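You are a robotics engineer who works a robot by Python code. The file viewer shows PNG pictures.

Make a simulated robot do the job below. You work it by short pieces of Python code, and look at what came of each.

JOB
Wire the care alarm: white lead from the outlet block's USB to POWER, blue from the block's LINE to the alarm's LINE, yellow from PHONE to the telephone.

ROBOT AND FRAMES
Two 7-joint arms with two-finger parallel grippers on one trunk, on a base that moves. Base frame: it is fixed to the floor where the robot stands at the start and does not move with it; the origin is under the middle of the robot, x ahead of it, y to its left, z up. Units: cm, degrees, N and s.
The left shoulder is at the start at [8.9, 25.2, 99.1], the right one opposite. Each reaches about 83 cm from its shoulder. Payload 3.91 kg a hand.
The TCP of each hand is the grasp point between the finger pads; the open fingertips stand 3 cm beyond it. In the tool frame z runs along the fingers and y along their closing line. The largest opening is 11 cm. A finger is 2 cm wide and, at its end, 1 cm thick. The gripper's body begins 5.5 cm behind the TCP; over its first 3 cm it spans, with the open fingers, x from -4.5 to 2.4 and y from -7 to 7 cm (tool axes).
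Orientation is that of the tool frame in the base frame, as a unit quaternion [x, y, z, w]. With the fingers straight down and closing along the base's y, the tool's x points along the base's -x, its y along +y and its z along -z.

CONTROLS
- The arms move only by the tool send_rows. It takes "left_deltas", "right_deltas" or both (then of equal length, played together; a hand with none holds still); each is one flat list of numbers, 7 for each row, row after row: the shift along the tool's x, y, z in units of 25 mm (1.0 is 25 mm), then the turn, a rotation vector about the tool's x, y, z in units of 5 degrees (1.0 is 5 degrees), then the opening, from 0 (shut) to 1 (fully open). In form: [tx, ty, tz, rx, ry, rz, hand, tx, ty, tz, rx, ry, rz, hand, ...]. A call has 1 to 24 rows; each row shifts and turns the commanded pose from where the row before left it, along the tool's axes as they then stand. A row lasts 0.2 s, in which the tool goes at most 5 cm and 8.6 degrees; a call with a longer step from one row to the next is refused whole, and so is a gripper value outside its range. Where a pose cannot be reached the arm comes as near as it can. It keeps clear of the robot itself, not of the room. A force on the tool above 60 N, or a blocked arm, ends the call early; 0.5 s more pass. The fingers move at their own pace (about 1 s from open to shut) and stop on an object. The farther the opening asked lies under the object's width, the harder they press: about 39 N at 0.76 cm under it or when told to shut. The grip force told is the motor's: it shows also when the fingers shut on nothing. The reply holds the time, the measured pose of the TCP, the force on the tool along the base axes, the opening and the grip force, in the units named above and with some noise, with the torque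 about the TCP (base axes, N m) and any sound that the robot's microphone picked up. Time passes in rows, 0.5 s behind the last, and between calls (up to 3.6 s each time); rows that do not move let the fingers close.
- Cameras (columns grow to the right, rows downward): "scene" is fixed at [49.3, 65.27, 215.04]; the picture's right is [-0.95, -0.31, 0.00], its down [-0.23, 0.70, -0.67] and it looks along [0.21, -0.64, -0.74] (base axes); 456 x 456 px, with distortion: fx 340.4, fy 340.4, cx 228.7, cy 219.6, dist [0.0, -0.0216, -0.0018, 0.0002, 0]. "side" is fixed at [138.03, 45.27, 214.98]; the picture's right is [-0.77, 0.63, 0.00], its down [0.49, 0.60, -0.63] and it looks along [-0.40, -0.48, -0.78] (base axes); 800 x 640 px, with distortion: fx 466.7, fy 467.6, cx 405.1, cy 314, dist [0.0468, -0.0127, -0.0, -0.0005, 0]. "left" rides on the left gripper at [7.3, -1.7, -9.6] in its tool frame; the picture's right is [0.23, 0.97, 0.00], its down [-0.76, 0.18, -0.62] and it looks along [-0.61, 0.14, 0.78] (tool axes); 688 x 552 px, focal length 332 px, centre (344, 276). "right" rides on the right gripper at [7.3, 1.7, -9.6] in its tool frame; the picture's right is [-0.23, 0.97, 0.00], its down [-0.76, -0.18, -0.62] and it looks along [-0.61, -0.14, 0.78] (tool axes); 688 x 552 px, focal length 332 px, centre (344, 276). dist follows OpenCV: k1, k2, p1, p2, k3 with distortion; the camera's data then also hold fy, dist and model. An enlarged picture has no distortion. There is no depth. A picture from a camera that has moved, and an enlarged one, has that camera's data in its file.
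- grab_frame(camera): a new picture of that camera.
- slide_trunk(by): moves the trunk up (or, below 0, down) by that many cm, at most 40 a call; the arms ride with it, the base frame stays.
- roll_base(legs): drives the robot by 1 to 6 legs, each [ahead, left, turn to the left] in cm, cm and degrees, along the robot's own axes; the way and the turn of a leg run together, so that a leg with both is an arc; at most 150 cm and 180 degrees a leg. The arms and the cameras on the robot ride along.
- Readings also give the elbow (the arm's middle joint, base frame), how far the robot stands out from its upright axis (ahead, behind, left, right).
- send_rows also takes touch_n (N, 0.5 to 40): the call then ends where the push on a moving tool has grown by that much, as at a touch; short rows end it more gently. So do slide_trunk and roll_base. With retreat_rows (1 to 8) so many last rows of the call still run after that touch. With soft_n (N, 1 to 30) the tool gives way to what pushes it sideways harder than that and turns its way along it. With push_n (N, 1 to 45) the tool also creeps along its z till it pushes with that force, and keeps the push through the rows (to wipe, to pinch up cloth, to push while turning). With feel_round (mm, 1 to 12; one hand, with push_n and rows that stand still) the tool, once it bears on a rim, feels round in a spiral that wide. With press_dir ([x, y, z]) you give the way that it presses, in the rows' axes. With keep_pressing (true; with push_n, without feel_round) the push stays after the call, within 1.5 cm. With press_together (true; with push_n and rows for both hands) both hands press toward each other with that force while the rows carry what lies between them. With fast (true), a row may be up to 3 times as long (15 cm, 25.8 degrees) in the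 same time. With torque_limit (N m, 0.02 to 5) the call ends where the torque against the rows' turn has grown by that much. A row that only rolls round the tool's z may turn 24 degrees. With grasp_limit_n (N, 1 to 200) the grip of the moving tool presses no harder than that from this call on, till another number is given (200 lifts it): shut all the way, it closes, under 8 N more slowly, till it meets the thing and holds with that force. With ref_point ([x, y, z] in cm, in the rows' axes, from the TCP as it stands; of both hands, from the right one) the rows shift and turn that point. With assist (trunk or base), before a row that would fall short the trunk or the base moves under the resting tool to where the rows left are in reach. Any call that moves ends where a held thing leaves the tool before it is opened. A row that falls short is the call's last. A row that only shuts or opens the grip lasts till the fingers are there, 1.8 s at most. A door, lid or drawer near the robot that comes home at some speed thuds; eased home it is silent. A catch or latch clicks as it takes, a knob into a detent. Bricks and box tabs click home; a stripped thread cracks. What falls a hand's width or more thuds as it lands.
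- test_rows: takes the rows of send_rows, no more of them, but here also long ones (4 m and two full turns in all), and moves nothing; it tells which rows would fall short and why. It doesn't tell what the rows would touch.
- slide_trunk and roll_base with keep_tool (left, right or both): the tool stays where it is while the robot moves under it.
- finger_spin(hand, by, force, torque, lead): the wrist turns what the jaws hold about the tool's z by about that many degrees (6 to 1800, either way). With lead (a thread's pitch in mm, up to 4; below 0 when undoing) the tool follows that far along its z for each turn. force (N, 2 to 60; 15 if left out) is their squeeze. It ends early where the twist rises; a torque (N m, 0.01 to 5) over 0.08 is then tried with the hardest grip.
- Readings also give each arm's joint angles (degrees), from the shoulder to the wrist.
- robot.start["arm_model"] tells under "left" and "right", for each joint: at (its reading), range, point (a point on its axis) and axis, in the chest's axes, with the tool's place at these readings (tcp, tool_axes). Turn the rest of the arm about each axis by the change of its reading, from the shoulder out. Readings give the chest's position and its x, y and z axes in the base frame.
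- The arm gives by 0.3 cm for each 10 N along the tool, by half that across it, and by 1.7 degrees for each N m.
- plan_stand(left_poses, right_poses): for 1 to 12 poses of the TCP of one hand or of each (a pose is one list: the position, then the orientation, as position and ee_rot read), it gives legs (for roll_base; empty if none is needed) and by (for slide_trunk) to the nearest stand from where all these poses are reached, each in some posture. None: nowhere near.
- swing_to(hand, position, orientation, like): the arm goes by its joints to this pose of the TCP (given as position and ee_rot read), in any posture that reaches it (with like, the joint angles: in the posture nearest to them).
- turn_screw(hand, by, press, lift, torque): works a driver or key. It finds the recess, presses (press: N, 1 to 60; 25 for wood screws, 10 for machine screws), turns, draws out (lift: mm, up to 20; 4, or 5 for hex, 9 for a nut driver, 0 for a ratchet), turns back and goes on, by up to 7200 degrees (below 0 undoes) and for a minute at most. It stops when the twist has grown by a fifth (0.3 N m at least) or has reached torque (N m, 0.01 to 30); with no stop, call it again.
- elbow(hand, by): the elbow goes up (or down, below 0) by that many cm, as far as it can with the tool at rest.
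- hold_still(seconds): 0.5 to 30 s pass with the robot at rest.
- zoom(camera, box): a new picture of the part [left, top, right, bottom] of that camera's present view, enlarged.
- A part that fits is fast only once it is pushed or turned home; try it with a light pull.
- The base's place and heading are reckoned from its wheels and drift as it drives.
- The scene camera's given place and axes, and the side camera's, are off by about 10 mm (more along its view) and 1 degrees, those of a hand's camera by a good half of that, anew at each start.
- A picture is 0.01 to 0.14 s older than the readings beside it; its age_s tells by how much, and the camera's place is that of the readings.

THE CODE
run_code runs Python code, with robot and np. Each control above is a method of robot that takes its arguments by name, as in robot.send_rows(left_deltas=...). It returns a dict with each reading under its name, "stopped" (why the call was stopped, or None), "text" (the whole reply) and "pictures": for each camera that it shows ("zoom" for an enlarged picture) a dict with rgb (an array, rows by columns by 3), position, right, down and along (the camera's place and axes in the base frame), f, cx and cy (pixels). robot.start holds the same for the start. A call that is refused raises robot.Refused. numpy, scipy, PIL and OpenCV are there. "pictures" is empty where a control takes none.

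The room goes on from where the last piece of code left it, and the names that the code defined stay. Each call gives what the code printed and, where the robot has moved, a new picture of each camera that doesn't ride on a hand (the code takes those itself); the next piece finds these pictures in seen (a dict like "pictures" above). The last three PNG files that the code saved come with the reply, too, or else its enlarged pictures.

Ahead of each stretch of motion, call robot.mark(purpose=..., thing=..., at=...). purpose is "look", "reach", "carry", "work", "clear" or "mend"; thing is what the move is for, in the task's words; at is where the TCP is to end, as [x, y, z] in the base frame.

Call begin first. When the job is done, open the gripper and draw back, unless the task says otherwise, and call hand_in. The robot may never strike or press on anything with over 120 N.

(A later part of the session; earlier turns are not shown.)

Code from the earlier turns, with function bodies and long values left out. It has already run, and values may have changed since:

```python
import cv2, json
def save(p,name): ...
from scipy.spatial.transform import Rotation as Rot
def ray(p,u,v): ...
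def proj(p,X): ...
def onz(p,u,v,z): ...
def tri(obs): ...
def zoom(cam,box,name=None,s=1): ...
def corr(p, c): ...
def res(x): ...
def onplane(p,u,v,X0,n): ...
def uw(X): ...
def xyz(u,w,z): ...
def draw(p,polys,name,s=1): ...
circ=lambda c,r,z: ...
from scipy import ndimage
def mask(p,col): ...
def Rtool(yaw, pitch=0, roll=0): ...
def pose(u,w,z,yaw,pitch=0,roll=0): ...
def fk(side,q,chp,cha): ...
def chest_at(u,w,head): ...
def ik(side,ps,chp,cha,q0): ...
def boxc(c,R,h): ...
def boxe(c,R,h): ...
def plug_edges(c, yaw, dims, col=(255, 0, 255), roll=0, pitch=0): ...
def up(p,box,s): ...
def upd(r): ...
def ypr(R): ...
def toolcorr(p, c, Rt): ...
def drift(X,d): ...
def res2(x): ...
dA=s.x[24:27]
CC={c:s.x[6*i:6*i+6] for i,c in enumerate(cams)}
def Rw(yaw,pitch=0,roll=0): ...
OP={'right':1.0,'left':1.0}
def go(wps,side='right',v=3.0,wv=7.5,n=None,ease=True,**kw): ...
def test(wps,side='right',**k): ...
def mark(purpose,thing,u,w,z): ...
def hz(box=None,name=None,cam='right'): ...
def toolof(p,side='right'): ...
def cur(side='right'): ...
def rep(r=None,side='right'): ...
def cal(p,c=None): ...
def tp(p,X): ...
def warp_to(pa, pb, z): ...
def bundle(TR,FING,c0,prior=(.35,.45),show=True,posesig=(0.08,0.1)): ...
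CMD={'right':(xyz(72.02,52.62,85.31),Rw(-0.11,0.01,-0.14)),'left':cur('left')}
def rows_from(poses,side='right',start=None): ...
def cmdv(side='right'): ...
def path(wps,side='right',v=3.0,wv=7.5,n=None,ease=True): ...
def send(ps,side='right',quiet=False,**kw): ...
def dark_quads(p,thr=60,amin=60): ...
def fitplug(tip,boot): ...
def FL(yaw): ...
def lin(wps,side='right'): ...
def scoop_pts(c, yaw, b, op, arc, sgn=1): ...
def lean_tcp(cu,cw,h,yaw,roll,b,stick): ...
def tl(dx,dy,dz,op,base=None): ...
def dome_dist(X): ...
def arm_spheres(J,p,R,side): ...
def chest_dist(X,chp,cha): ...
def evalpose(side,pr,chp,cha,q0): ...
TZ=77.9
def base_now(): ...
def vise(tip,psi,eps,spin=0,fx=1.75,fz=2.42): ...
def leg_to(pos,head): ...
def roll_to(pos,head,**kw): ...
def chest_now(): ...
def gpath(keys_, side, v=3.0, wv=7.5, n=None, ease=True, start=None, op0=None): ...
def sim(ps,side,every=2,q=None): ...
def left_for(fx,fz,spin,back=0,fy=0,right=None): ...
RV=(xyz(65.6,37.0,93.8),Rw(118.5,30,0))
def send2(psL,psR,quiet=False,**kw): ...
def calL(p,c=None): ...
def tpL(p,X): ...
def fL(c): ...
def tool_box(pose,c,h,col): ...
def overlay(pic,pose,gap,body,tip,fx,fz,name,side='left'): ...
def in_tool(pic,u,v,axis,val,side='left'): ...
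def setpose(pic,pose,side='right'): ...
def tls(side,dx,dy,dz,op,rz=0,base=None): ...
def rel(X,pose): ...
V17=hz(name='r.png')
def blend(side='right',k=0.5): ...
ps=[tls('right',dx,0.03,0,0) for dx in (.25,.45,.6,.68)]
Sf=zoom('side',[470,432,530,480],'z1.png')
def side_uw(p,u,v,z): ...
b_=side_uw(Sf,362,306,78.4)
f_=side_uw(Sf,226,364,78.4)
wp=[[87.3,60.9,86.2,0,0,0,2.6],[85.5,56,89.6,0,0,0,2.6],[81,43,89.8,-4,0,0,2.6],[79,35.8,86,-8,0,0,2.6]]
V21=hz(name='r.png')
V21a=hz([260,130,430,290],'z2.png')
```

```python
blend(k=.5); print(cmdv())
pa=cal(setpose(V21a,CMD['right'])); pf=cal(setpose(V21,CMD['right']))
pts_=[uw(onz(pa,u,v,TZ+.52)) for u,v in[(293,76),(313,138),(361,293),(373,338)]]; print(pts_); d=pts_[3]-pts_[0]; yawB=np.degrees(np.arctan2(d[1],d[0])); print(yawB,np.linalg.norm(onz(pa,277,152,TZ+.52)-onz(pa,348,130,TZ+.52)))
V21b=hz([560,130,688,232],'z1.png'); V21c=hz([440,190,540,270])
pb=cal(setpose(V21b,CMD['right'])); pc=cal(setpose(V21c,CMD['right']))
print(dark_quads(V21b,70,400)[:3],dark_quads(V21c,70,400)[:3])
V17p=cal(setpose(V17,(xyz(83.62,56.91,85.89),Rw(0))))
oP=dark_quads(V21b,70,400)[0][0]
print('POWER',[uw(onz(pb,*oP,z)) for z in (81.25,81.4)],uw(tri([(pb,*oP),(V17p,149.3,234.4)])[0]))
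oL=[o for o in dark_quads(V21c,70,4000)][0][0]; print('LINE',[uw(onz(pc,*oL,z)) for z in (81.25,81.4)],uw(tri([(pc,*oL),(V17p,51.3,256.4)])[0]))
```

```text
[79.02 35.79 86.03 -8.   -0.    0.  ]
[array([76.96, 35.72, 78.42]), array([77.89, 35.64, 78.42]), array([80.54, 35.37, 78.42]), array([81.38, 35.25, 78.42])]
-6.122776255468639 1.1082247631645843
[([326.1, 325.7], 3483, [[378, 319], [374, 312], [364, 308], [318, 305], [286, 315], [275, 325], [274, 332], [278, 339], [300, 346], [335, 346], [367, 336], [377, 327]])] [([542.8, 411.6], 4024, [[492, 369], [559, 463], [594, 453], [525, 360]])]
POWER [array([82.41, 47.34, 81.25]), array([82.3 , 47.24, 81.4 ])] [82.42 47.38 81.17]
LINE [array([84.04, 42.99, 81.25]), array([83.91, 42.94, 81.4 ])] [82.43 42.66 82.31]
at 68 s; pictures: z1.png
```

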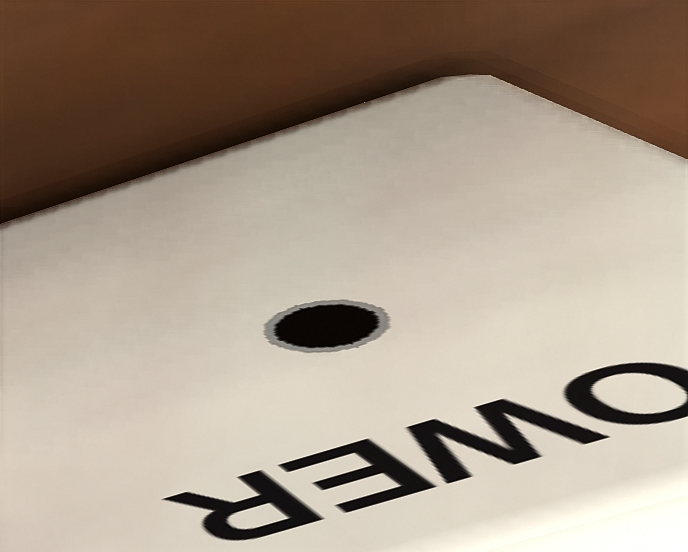

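```python
r=go([[78.92,35.55,82.6,-6,0,0,2.3],[78.92,35.53,81.08,-6,0,0,2.1]],v=1.3)
r=send(lin([[78.92,35.53,81.08,-6,0,0,0]]),quiet=True); rep(r)
V22a=hz([290,170,410,310],'z1.png')
if 0.8<r['right_opening']<1.3:
    mark('carry','white lead, barrel plug to POWER',80.7,47.33,83.88)
    go([[78.8,36.5,82.9,-5,0,0,0],[78.8,43,83.9,-2,0,0,0],[79.3,47.33,83.88,-.5,0,0,0]],v=1.8)
    V23=hz(name='r.png'); V23a=hz([310,250,400,330],'z2.png')
```

```text
t 69.2 stop None | uwz [79.04 35.49 81.01] ypr [-5.86 -0.13  0.22] F [ 0.71  0.03 -0.2 ] T [ 0.01 -0.05  0.  ] open 2.05 grip 0.0 elbow [64.86  7.88 98.65] q [123.5, 56.5, -84.9, 104.5, 89.5, -92.9, 74.1]
    read [79.   35.57 81.05] cmd [78.92 35.53 81.08 -6.   -0.    0.  ]
t 69.8 stop None | uwz [79.05 35.5  81.02] ypr [-5.88 -0.12  0.22] F [ 0.45 -0.22  0.2 ] T [-0.03 -0.01  0.03] open 1.01 grip 39.1 elbow [64.86  7.88 98.65] q [123.5, 56.5, -84.9, 104.5, 89.5, -92.9, 74.1]
t 72.0 stop None | uwz [79.28 47.48 83.87] ypr [-0.49 -0.15  0.  ] F [-1.24 -0.44 -1.  ] T [-0.02  0.01  0.07] open 1.01 grip 39.2 elbow [68.73 18.93 99.91] q [126.9, 36.8, -85.2, 92.0, 90.9, -95.4, 76.1]
    read [79.26 47.58 83.87] cmd [79.3  47.33 83.88 -0.5  -0.    0.  ]
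at 72 s; pictures: scene, side, z1.png, r.png, z2.png
```

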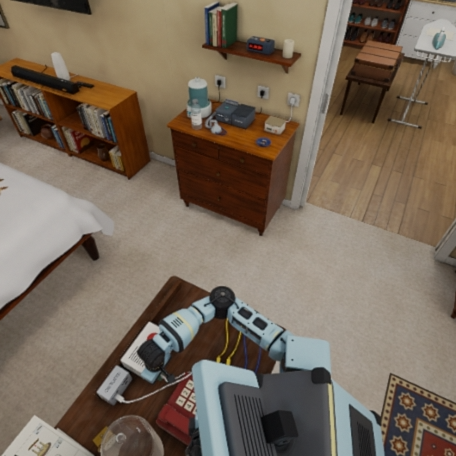

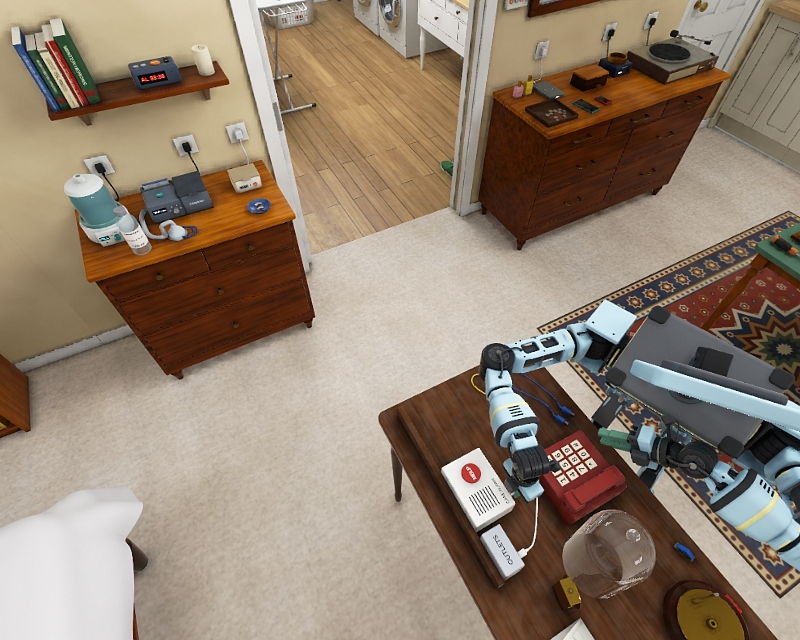

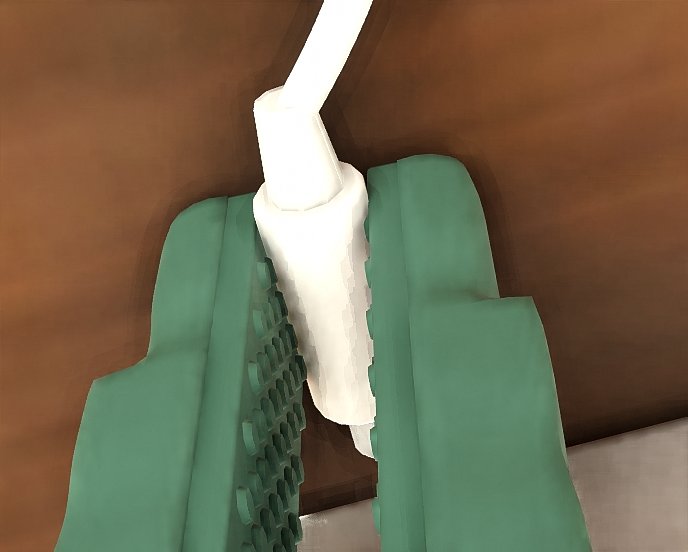

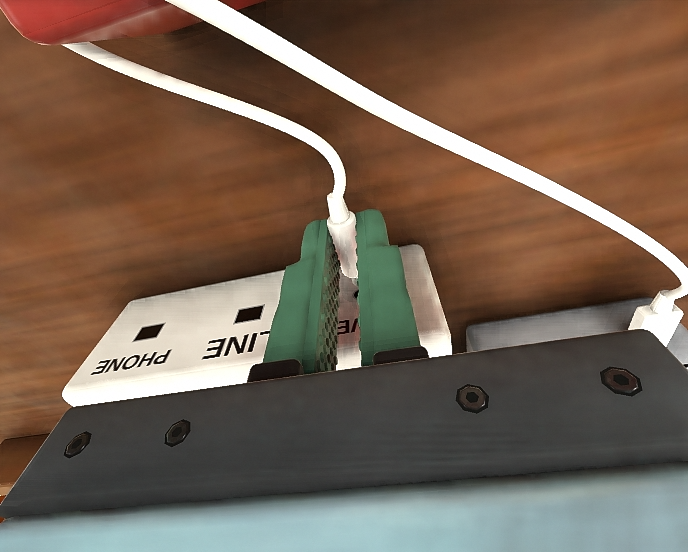

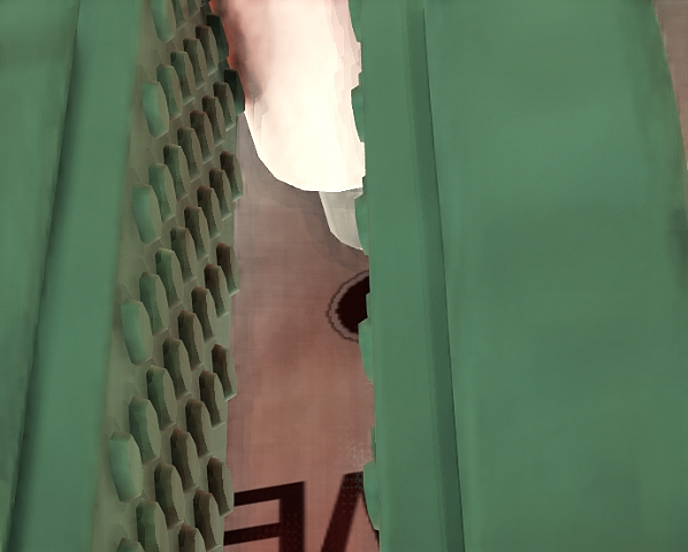

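```python
V23b=hz([120,280,280,360],'z1.png'); qs=[o for o in dark_quads(V23b,70,2500)]; print(qs)
L7a=hz([335,250,415,330],'z2.png',cam='left')
for z in (2.4,2.5,2.6,2.7):
    a_,b_=[in_tool(V23b,*o[0],2,z,'right') for o in sorted(qs[:2],key=lambda o:o[0][0])]
    print(z,a_,b_,np.linalg.norm(a_-b_),'jack left',in_tool(V23a,335,311,2,z,'right'))
print('pin left',in_tool(V23a,329,228,2,2.58,'right'),'body front',in_tool(V23a,335,191,2,2.05,'right'))
print('jack radius',np.linalg.norm(onz(pb,274,331,81.3)-onz(pb,378,320,81.3))/2)
```

```text
[([555.7, 251.4], 5583, [[616, 214], [514, 233], [493, 288], [599, 270]]), ([124.8, 328.8], 4751, [[188, 293], [97, 309], [60, 365], [155, 348]])]
2.4 [ -2.89 -11.08   2.4 ] [-2.9  -5.58  2.4 ] 5.504723658683647 jack left [-2.89 -0.39  2.4 ]
2.5 [ -2.98 -11.2    2.5 ] [-2.99 -5.64  2.5 ] 5.552867369452432 jack left [-2.98 -0.41  2.5 ]
2.6 [ -3.06 -11.31   2.6 ] [-3.08 -5.71  2.6 ] 5.601011080221216 jack left [-3.07 -0.42  2.6 ]
2.7 [ -3.15 -11.42   2.7 ] [-3.17 -5.77  2.7 ] 5.649154790990001 jack left [-3.15 -0.44  2.7 ]
pin left [-2.33 -0.29  2.58] body front [-1.62 -0.1   2.05]
jack radius 0.3988496787069531
at 72 s; pictures: z1.png, z2.png
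```

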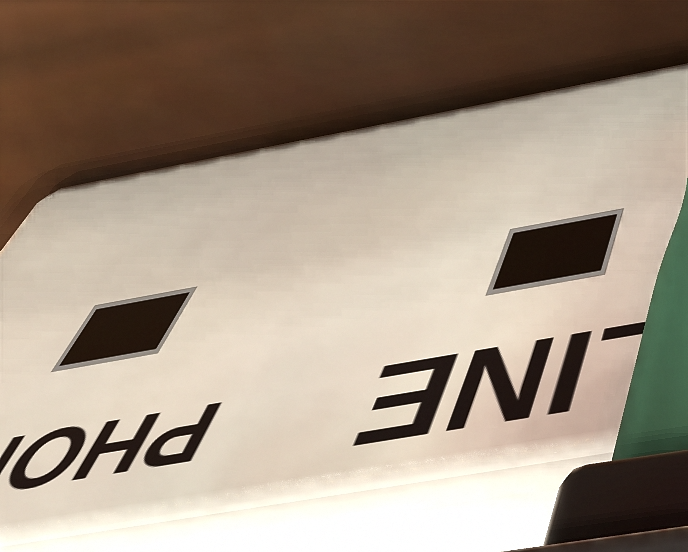

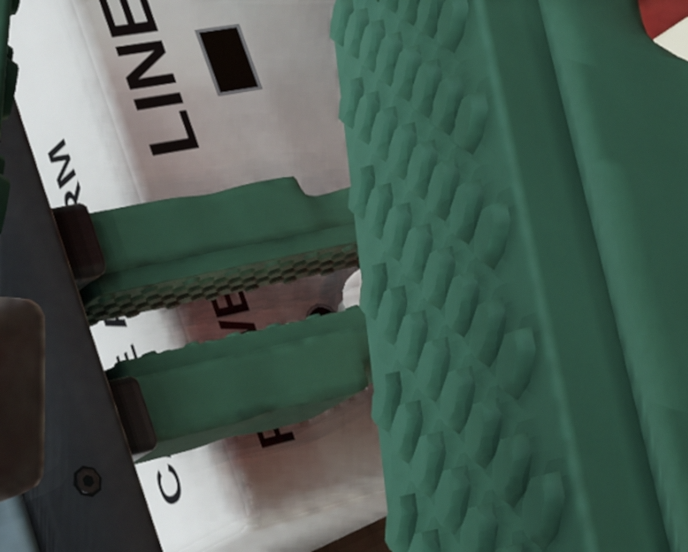

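```python
mark('work','white lead, barrel plug into POWER',80.7,47.3,83.95)
ps=[tls('right',-x,-.07,-.09,0) for x in (.15,.35,.5,.65,.8,.95,1.1,1.25,1.4,1.55,1.7)]
r=send(ps,touch_n=14)
V24a=hz([310,250,400,330],'z1.png')
```

```text
t 74.8 stop None | uwz [80.7  47.44 84.08] ypr [-0.03 -0.64  0.37] F [-10.52   4.54   1.9 ] T [0.1  0.22 0.13] open 1.01 grip 39.2 elbow [69.02 19.1  99.86] q [126.8, 36.2, -84.7, 88.4, 91.1, -95.6, 72.7]
   >> ['heard: snap']
    read [80.67 47.34 84.13] cmd [81.   47.25 83.97 -0.5  -0.    0.  ]
at 75 s; pictures: scene, side, z1.png
```

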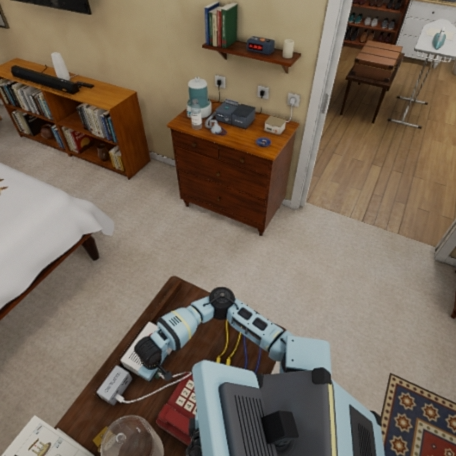

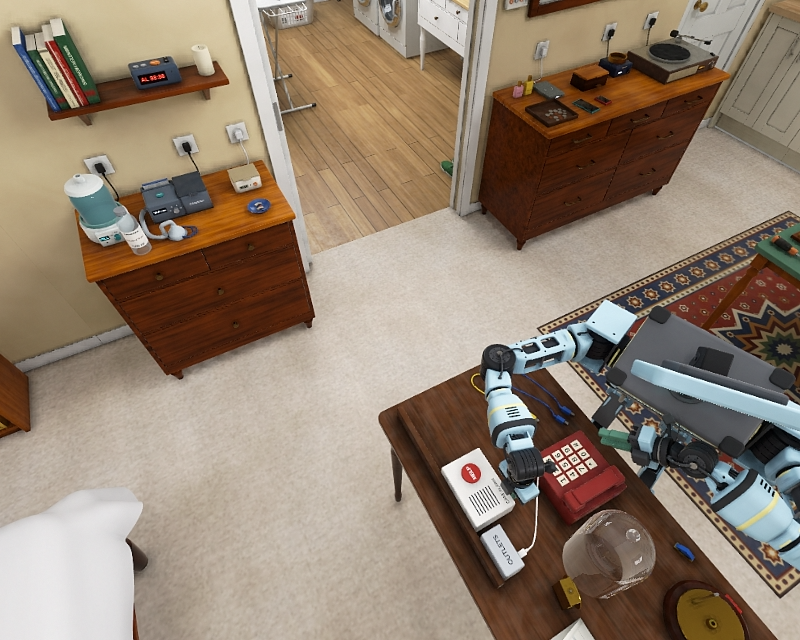

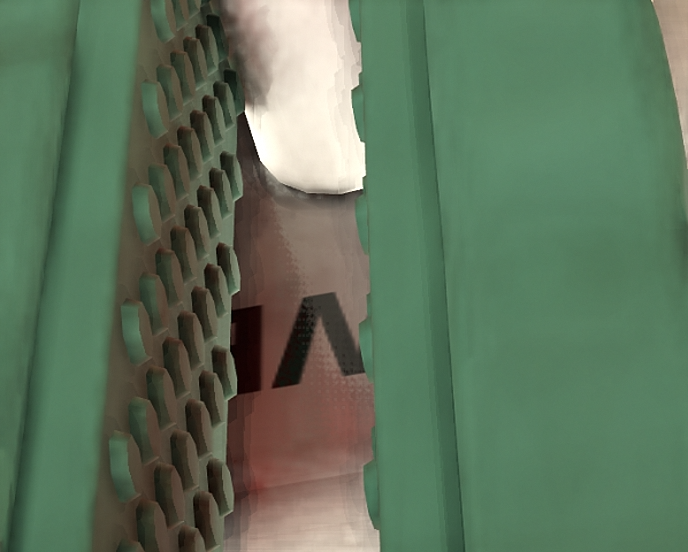

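```python
ps=[tls('right',dx,0.1,-.04,0) for dx in (.2,.38,.5)]
r=send(ps+[ps[-1]]*2)
V25a=hz([310,250,400,330],'z1.png')
```

```text
t 76.0 stop None | uwz [80.67 47.39 84.  ] ypr [-0.2   0.11  0.36] F [ 2.51  4.54 -0.2 ] T [ 0.09 -0.09  0.19] open 1.01 grip 39.1 elbow [ 69.04  18.82 100.04] q [126.9, 36.5, -84.6, 89.6, 90.5, -95.5, 73.7]
    read [80.64 47.34 84.1 ] cmd [80.5  47.35 84.01 -0.5  -0.    0.  ]
at 76 s; pictures: scene, side, z1.png
```

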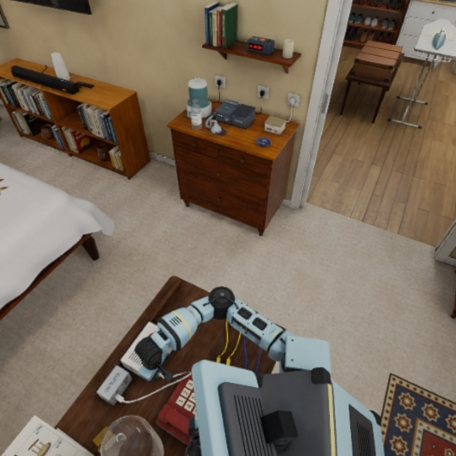

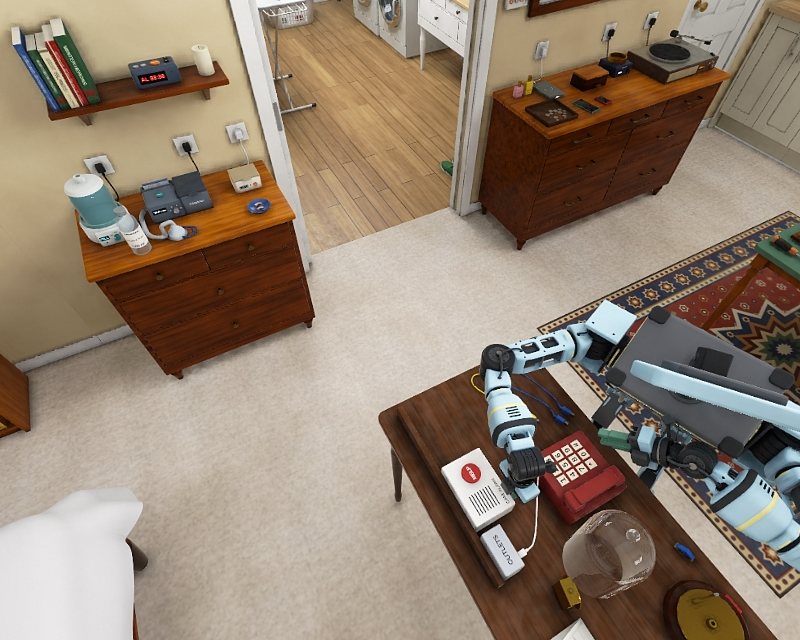

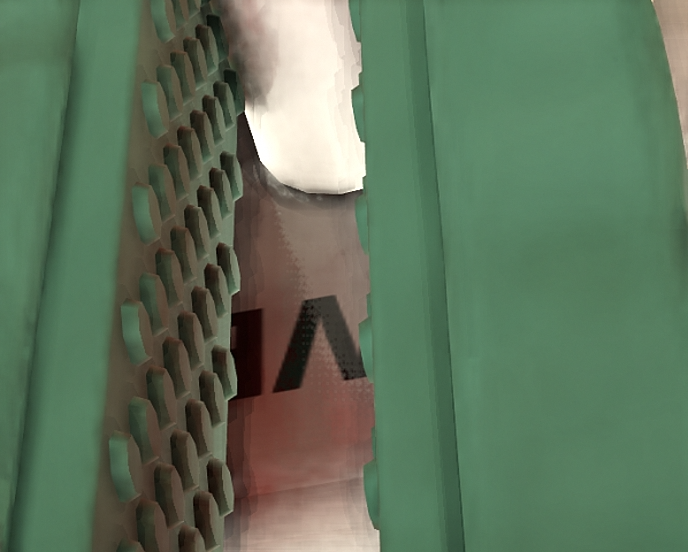

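```python
mark('clear','white lead, barrel plug',80.3,46.5,91)
send([tls('right',-.15,0.05,0,2.5)],quiet=True)
mark('reach','blue lead, first plug',48.7,34.1,81.1)
wp=[[80.5,47.3,86.8,0,0,0,2.5],[79,45,92,10,0,0,2.6],[70,38.5,92.5,60,0,0,2.8],[61.8,39,88.5,111,0,0,2.8]]
ps=path(wp,v=3); sim(ps,'right',4); test(wp,v=3)
r=send(ps)
V26=hz(name='z1.png')
r=upd(robot.roll_base(legs=[[-14,0,0]]))
for s_ in CMD: CMD[s_]=cur(s_); blend(s_,k=.5)
print(uw(base_now()[0]),base_now()[1]+10.6); rep(r); rep(r,'left')
V27=hz(name='r.png'); Sg=zoom('side',[440,360,640,600],'z2.png')
```

```text
0 [80.6 47.4 85.8] err 0.0 q [128.  36. -84.  89.  92. -97.  73.] elbow [ 69.  19. 101.] wrist [ 81.  47. 105.] dome 11.4 chest 21.2 low 85.6
4 [78.3 44.2 92.1] err 0.0 q [ 134.   41.  -80.   95.   97. -104.   61.] elbow [ 68.  16. 103.] wrist [ 78.  44. 111.] dome 13.5 chest 20.1 low 91.9
8 [73.3 39.8 92.5] err 0.0 q [ 133.   50.  -77.  110.  101. -105.   40.] elbow [ 66.  11. 103.] wrist [ 73.  40. 111.] dome 17.9 chest 16.8 low 92.3
12 [68.2 38.5 92.3] err 0.0 q [ 132.   54.  -74.  121.  104. -106.   19.] elbow [ 65.   9. 102.] wrist [ 68.  39. 111.] dome 19.9 chest 14.3 low 92.1
16 [64.  38.7 90.2] err 0.0 q [ 129.   55.  -73.  130.  104. -104.    1.] elbow [ 65.   9. 101.] wrist [ 64.  39. 109.] dome 20.3 chest 11.2 low 90.0
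19 [61.8 39.  88.5] err 0.0 q [ 127.   54.  -73.  135.  103. -102.   -9.] elbow [ 65.   9. 100.] wrist [ 62.  39. 108.] dome 20.6 chest 8.7 low 88.3
20 every row is in reach
t 81.3 stop None | uwz [61.78 38.98 88.54] ypr [111.1    0.1   -0.07] F [-0.15  0.28  0.  ] T [ 0.    0.   -0.03] open 2.81 grip 0.0 elbow [ 65.39   9.09 100.41] q [125.7, 54.2, -72.6, 134.9, 102.2, -102.1, -8.9]
    read [61.87 39.09 88.54] cmd [ 61.8  39.   88.5 111.   -0.    0. ]
[ 6.15 41.04  0.  ] 20.6
t 82.9 stop None | uwz [48.94 34.32 88.46] ypr [111.36   0.1   -0.1 ] F [-0.1  -0.02  0.2 ] T [-0.01 -0.    0.01] open 2.81 grip 0.1 elbow [ 52.47   4.55 100.35] q [125.7, 54.2, -72.6, 134.8, 102.2, -102.1, -8.8]
t 82.9 stop None | uwz [ 43.07  47.04 100.63] ypr [ 28.83  -0.05 -59.95] F [-0.53  0.1  -0.7 ] T [0.01 0.   0.  ] open 2.15 grip 0.0 elbow [ 27.3   91.41 108.41] q [142.1, 30.7, -83.8, 131.3, 80.5, -36.8, 124.8]
at 83 s; pictures: scene, side, z1.png, r.png, z2.png
```

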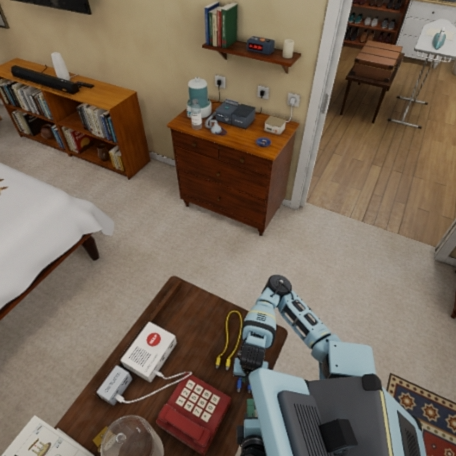

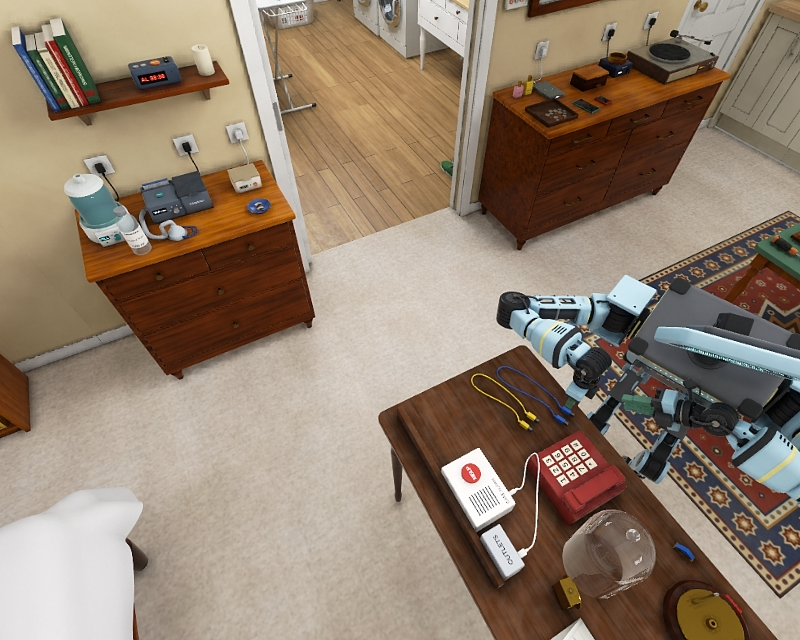

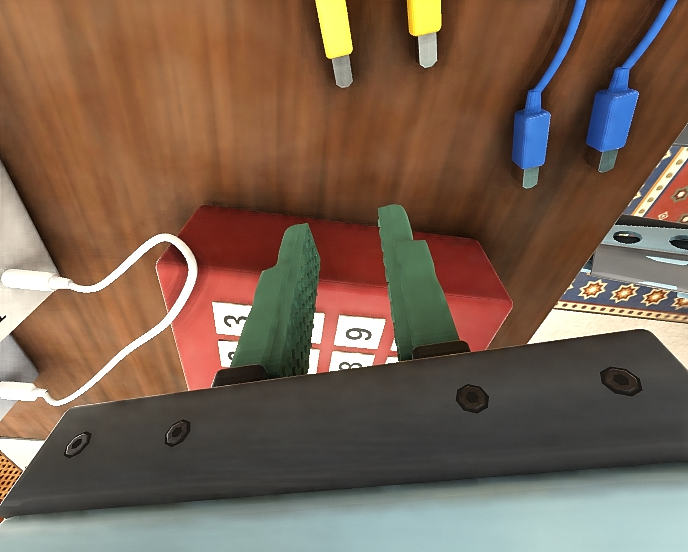

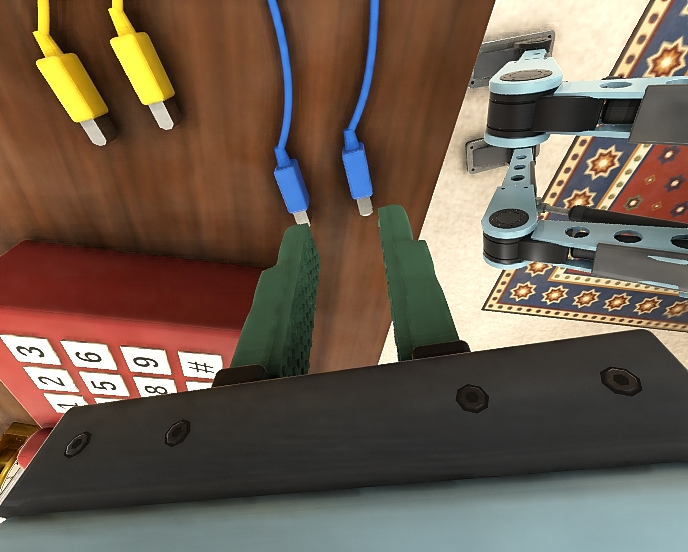

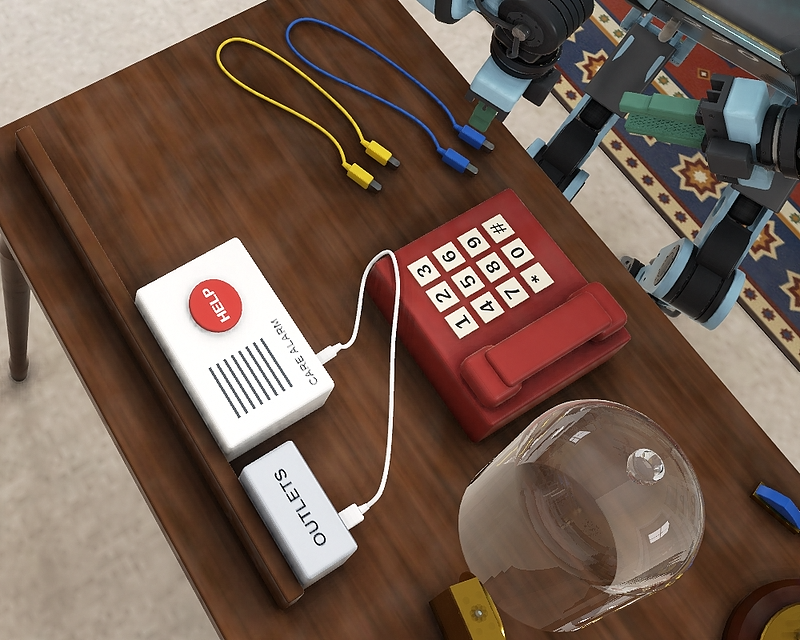

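```python
V27a=hz([260,110,400,230],'z1.png')
pa=cal(setpose(V27a,CMD['right']))
RJ=((2.6,1.2,1.55),(1.3,.8,1.16))
def fit_rj(pic,guess,yaw,col,roll=0,z=None,free_roll=False):
    # silhouette fit of the body box to the colour mask
    r,g,b=[pic['rgb'][...,i].astype(int) for i in range(3)]
    m=((b>r+35)&(b>g+15)) if col=='b' else ((r>140)&(g>120)&(b<g-45)&(r-g<60))
    m=cv2.morphologyEx(m.astype(np.uint8),cv2.MORPH_CLOSE,np.ones((3,3)))
    sd=ndimage.distance_transform_edt(1-m)-ndimage.distance_transform_edt(m)
    return m,sd
c0=uw(onz(pa,478,300,TZ+.78)); print(c0)
pts_=[uw(onz(pa,u,v,z)) for u,v,z in[(440,112,TZ+.78),(510,480,TZ+1.36)]]; print(pts_)
```

```text
[48.21 34.4  78.68]
[array([49.01, 32.22, 78.68]), array([47.46, 36.55, 79.26])]
at 83 s; pictures: z1.png
```

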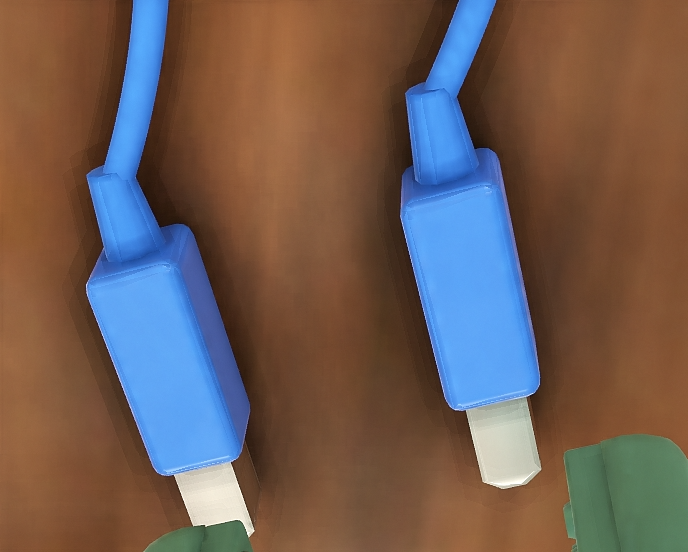

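```python
def plug_from(pa,rear,front,h):
    a=uw(onz(pa,*rear,TZ+h)); b=uw(onz(pa,*front,TZ+h)); d=(b-a)[:2]; L=np.linalg.norm(d); d/=L
    g=(a[:2]+b[:2])/2-d*0.32
    yaw=np.degrees(np.arctan2(d[1],d[0])); print('rear',a,'front',b,'len',L,'yaw',yaw,'grip',g); return g,yaw
g,yw=plug_from(pa,(451,196),(495,404),1.5)
g1,yw1=plug_from(pa,(133,273),(199,469),1.5)
yw=(yw+111.3)/2
r=go([[g[0]+.1,g[1],84,yw,0,0,2.6],[g[0],g[1],82.3,yw,0,0,2.4],[g[0],g[1],81.15,yw,0,0,2.3]],v=1.8)
r=send(lin([[g[0],g[1],81.15,yw,0,0,0]]),quiet=True); rep(r)
V28a=hz([270,170,410,330],'z1.png')
overlay(V28a,toolof(V28a),1.12,(2.6,1.2,1.55),(1.3,.8,1.16),1.62,2.47,'z1.png','right')
```

```text
rear [48.78 32.93 79.4 ] front [47.85 35.44 79.4 ] len 2.680645869703182 yaw 110.40923761774393 grip [48.43 33.89]
rear [52.45 34.34 79.4 ] front [51.55 36.86 79.4 ] len 2.6794722209086204 yaw 109.70271486046774 grip [52.11 35.3 ]
t 84.7 stop None | uwz [48.27 33.8  81.24] ypr [110.79   0.12  -0.02] F [ 0.57  0.21 -0.5 ] T [ 0.01 -0.02 -0.04] open 2.32 grip 0.0 elbow [51.64  3.1  96.68] q [116.2, 56.4, -77.8, 138.4, 89.5, -96.6, -8.9]
    read [48.47 33.97 81.29] cmd [ 48.43  33.89  81.15 110.85  -0.     0.  ]
t 85.4 stop None | uwz [48.27 33.8  81.24] ypr [110.78   0.13  -0.03] F [-0.49 -0.09  0.6 ] T [-0.01 -0.02 -0.03] open 1.13 grip 38.9 elbow [51.64  3.1  96.68] q [116.2, 56.5, -77.8, 138.4, 89.5, -96.6, -8.9]
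at 85 s; pictures: scene, side, z1.png
```

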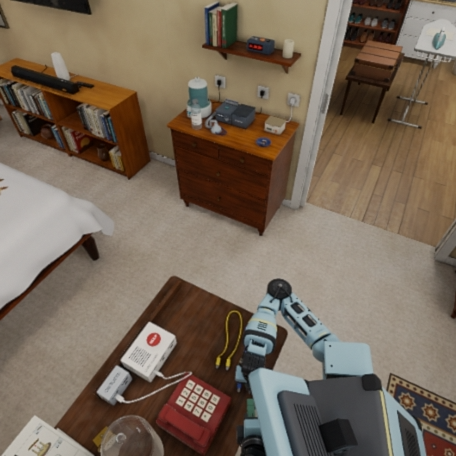

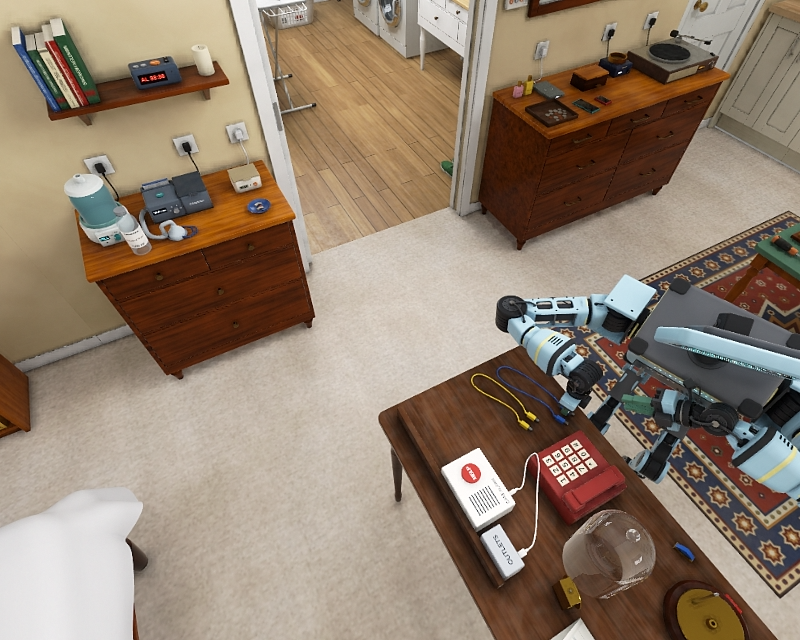

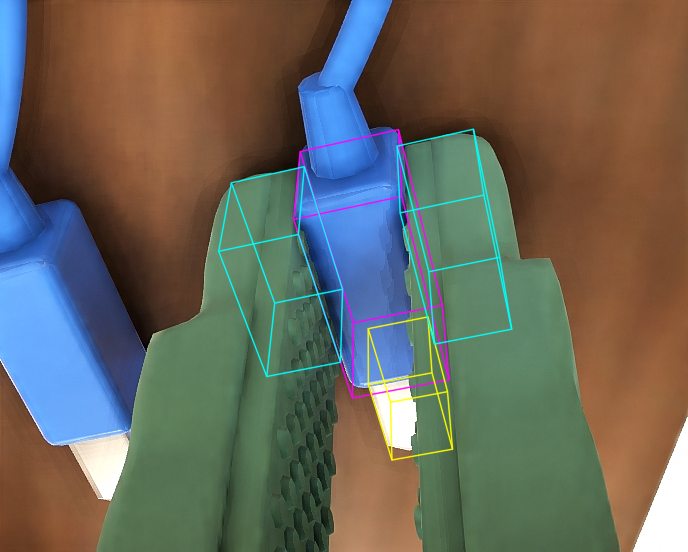

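```python
def RVnow():
    # meeting pose, the same relative to the robot as the first time
    b,h=base_now(); Rz=Rot.from_euler('z',h-9.8,degrees=True)
    return b+Rz.apply(RV[0]-xyz(19.41,46.06,0)), Rz*RV[1]
RB=RVnow(); print(uw(RB[0]),ypr(RB[1]))
p0,R0c=CMD['right']
psR=gpath([(p0+[0,0,3],R0c,0),RB+(0,)],'right',v=2.2)
pL,RL=left_for(1.72,2.5,90,2.5,right=RB)
psL=gpath([(pL,RL,2.2)],'left',n=len(psR))
sim(psL,'left',4); print(len(psR),robot.test_rows(left_deltas=rows_from(psL,'left'),right_deltas=rows_from(psR,'right'))['text'])
# hand-to-hand gap along the way
for (a,Ra_,_),(b,Rb_,_) in list(zip(psL,psR))[::2]: print(np.round(rel(a+Ra_.apply([0,0,3]),(b,Rb_)),1))
```

```text
[52.33 32.12 93.8 ] [118.7  30.    0. ]
0 [ 43.6  46.2 100.1] err 0.0 q [142.  29. -84. 130.  78. -37. 126.] elbow [ 28.  91. 108.] wrist [ 36.  61. 110.] dome 23.8 chest 2.0 low 93.8
4 [46.7 41.7 97.2] err 0.0 q [138.  19. -87. 123.  69. -37. 130.] elbow [ 33.  86. 106.] wrist [ 39.  56. 107.] dome 21.0 chest 3.7 low 93.8
7 [48.7 38.7 95.2] err 0.0 q [135.  13. -89. 117.  65. -36. 131.] elbow [ 35.  83. 105.] wrist [ 41.  53. 105.] dome 19.3 chest 5.3 low 92.7
8 every row is in reach
[-10.7  -0.2 -16.1]
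[ -9.2  -0.9 -10.6]
[-7.7 -1.  -4.1]
[-5.3 -0.4  0.9]
at 85 s; pictures: scene, side
```

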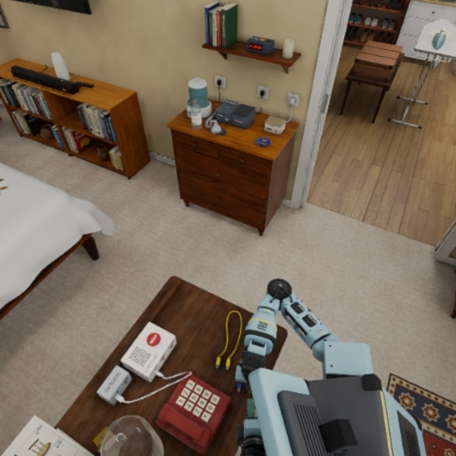

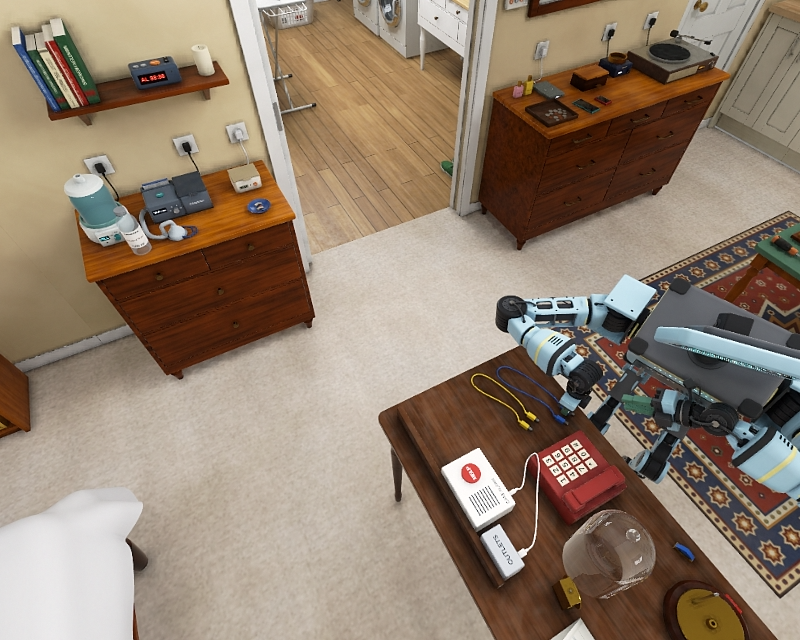

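```python
def hold(side,n): return [CMD[side]+(OP[side],)]*n
def meet(RB,fx,fz,spin,op,lift=3,v=2.2,via=[]):
    p0,R0c=CMD['right']
    psR=gpath([(p0+[0,0,lift],R0c,0)]+via+[RB+(0,)],'right',v=v)
    pL,RL=left_for(fx,fz,spin,2.5,right=RB)
    psL=gpath([(pL,RL,op)],'left',n=8); k=max(len(psR)+2-len(psL),0)
    psL=hold('left',k)+psL; psR=psR+[psR[-1]]*(len(psL)-len(psR))
    return psL,psR
mark('carry','blue lead, first plug: to the left hand',*uw(RB[0]))
psL,psR=meet(RB,1.72,2.5,90,2.2,v=2.0)
r=send2(psL,psR)
L8a=hz([250,120,430,264],'z1.png',cam='left')
overlay(setpose(L8a,CMD['left'],'left'),CMD['right'],1.13,(2.6,1.2,1.55),(1.3,.8,1.16),1.57,2.5,'z2.png')
```

```text
t 88.2 stop None | uwz [48.74 38.71 95.29] ypr [ 29.05  -0.27 -59.97] F [ 0.63  0.42 -0.1 ] T [-0.01  0.02  0.  ] open 2.15 grip 0.0 elbow [ 34.65  83.4  105.24] q [135.4, 12.8, -89.5, 117.3, 64.3, -35.4, 131.8]
    read [48.68 38.66 95.31] cmd [ 48.73  38.71  95.24  28.7   -0.   -60.  ]
t 88.2 stop None | uwz [52.38 32.21 93.79] ypr [118.5   30.02  -0.  ] F [-0.16 -0.23 -1.6 ] T [-0.    0.01 -0.04] open 1.13 grip 39.2 elbow [46.51 -3.29 99.5 ] q [118.8, 70.5, -61.3, 123.8, 120.9, -86.9, -40.5]
    read [52.41 32.16 93.8 ] cmd [ 52.33  32.12  93.8  118.7   30.     0.  ]
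at 88 s; pictures: scene, side, z1.png, z2.png
```

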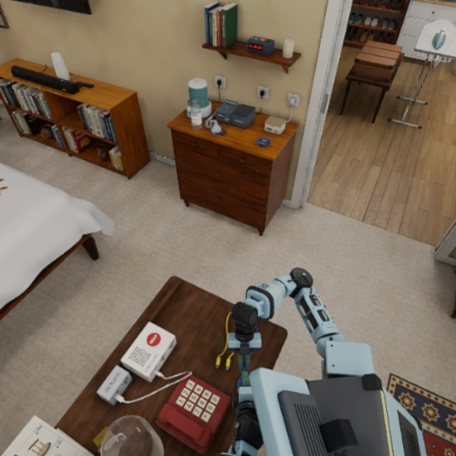

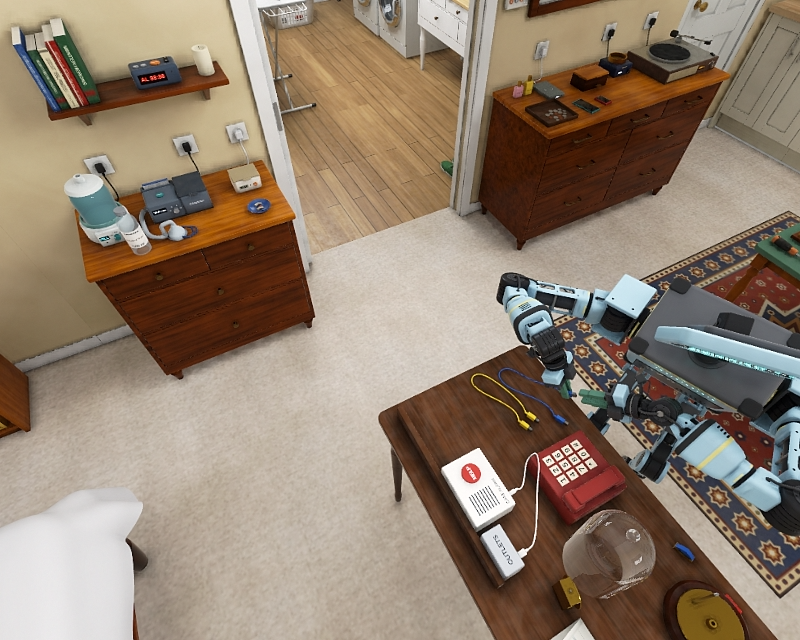

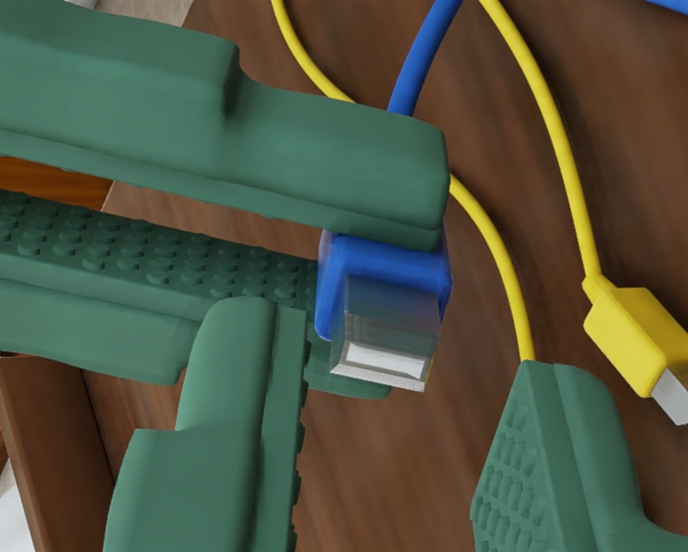

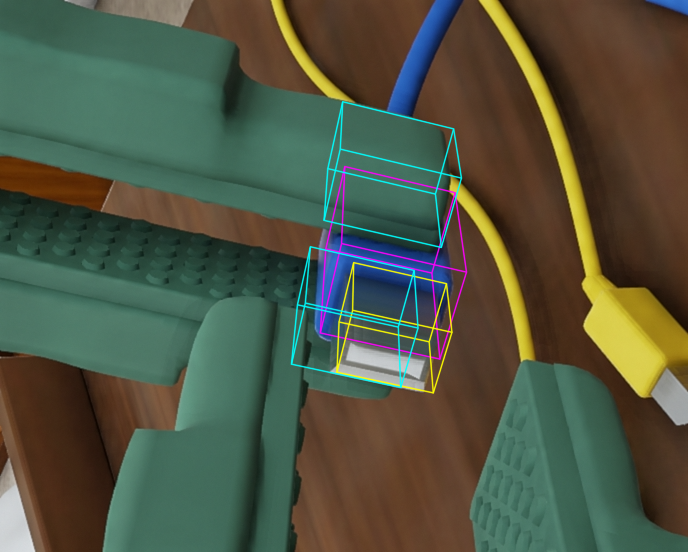

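```python
off=in_tool(L8a,384,360,2,4.35); print(off)
def pinch(off,adv=2.45,op=(2.2,2.1,2.0,1.9)):
    ps=[tls('left',off[0]*k,off[1]*k,z,o) for k,z,o in zip((.6,1,1,1),(.6,1.4,2.1,adv),op)]
    send(ps,'left',quiet=True)
    r=send([tls('left',0,0,0,0)],'left',quiet=True,grasp_limit_n=20); rep(r,'left'); rep(r); return r
mark('reach','blue lead, first plug: left hand to its metal tip',*uw(tls('left',0,0,2.45,0)[0]))
r=pinch(off)
if 0.95<r['left_opening']<1.25:
    mark('work','blue lead, first plug: quarter turn',*uw(CMD['left'][0]))
    send([tls('right',0,0,0,2.9)],'right',quiet=True)
    send([tls('left',0,0,0,0,rz=a) for a in (14,36,58,78,90)],'left')
    L9a=hz([250,140,430,284],'z1.png',cam='left'); V29a=hz([260,150,430,300],'z2.png')
    overlay(V29a,toolof(V29a),2.9,(2.6,1.55,1.2),(1.3,1.16,.8),1.57,2.5,'z2.png','right')
```

```text
[-0.12 -0.08  4.35]
t 90.5 stop None | uwz [49.92 36.87 94.05] ypr [ 29.1   -0.27 -59.89] F [ 1.53 -0.02  0.2 ] T [-0.    0.01  0.  ] open 1.06 grip 18.7 elbow [ 35.61  81.49 104.09] q [134.5, 9.1, -89.6, 113.6, 63.3, -35.7, 131.6]
t 90.5 stop None | uwz [52.35 32.2  93.82] ypr [118.5   30.03  -0.02] F [-0.14  0.18 -0.4 ] T [0.03 0.01 0.03] open 1.13 grip 39.2 elbow [47.01 -3.12 99.05] q [118.8, 70.2, -60.1, 123.7, 121.3, -87.7, -39.9]
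t 92.7 stop None | uwz [49.7  36.77 94.12] ypr [-61.2   59.71  -0.06] F [0.1  0.53 0.1 ] T [-0.02  0.02  0.02] open 1.06 grip 19.4 elbow [ 32.55  77.98 115.46] q [157.8, 5.4, -109.2, 113.8, 48.6, -14.8, 73.6]
    read [49.71 36.95 94.04] cmd [ 49.87  36.87  94.09 -61.3   60.    -0.  ]
at 93 s; pictures: scene, side, z1.png, z2.png
```

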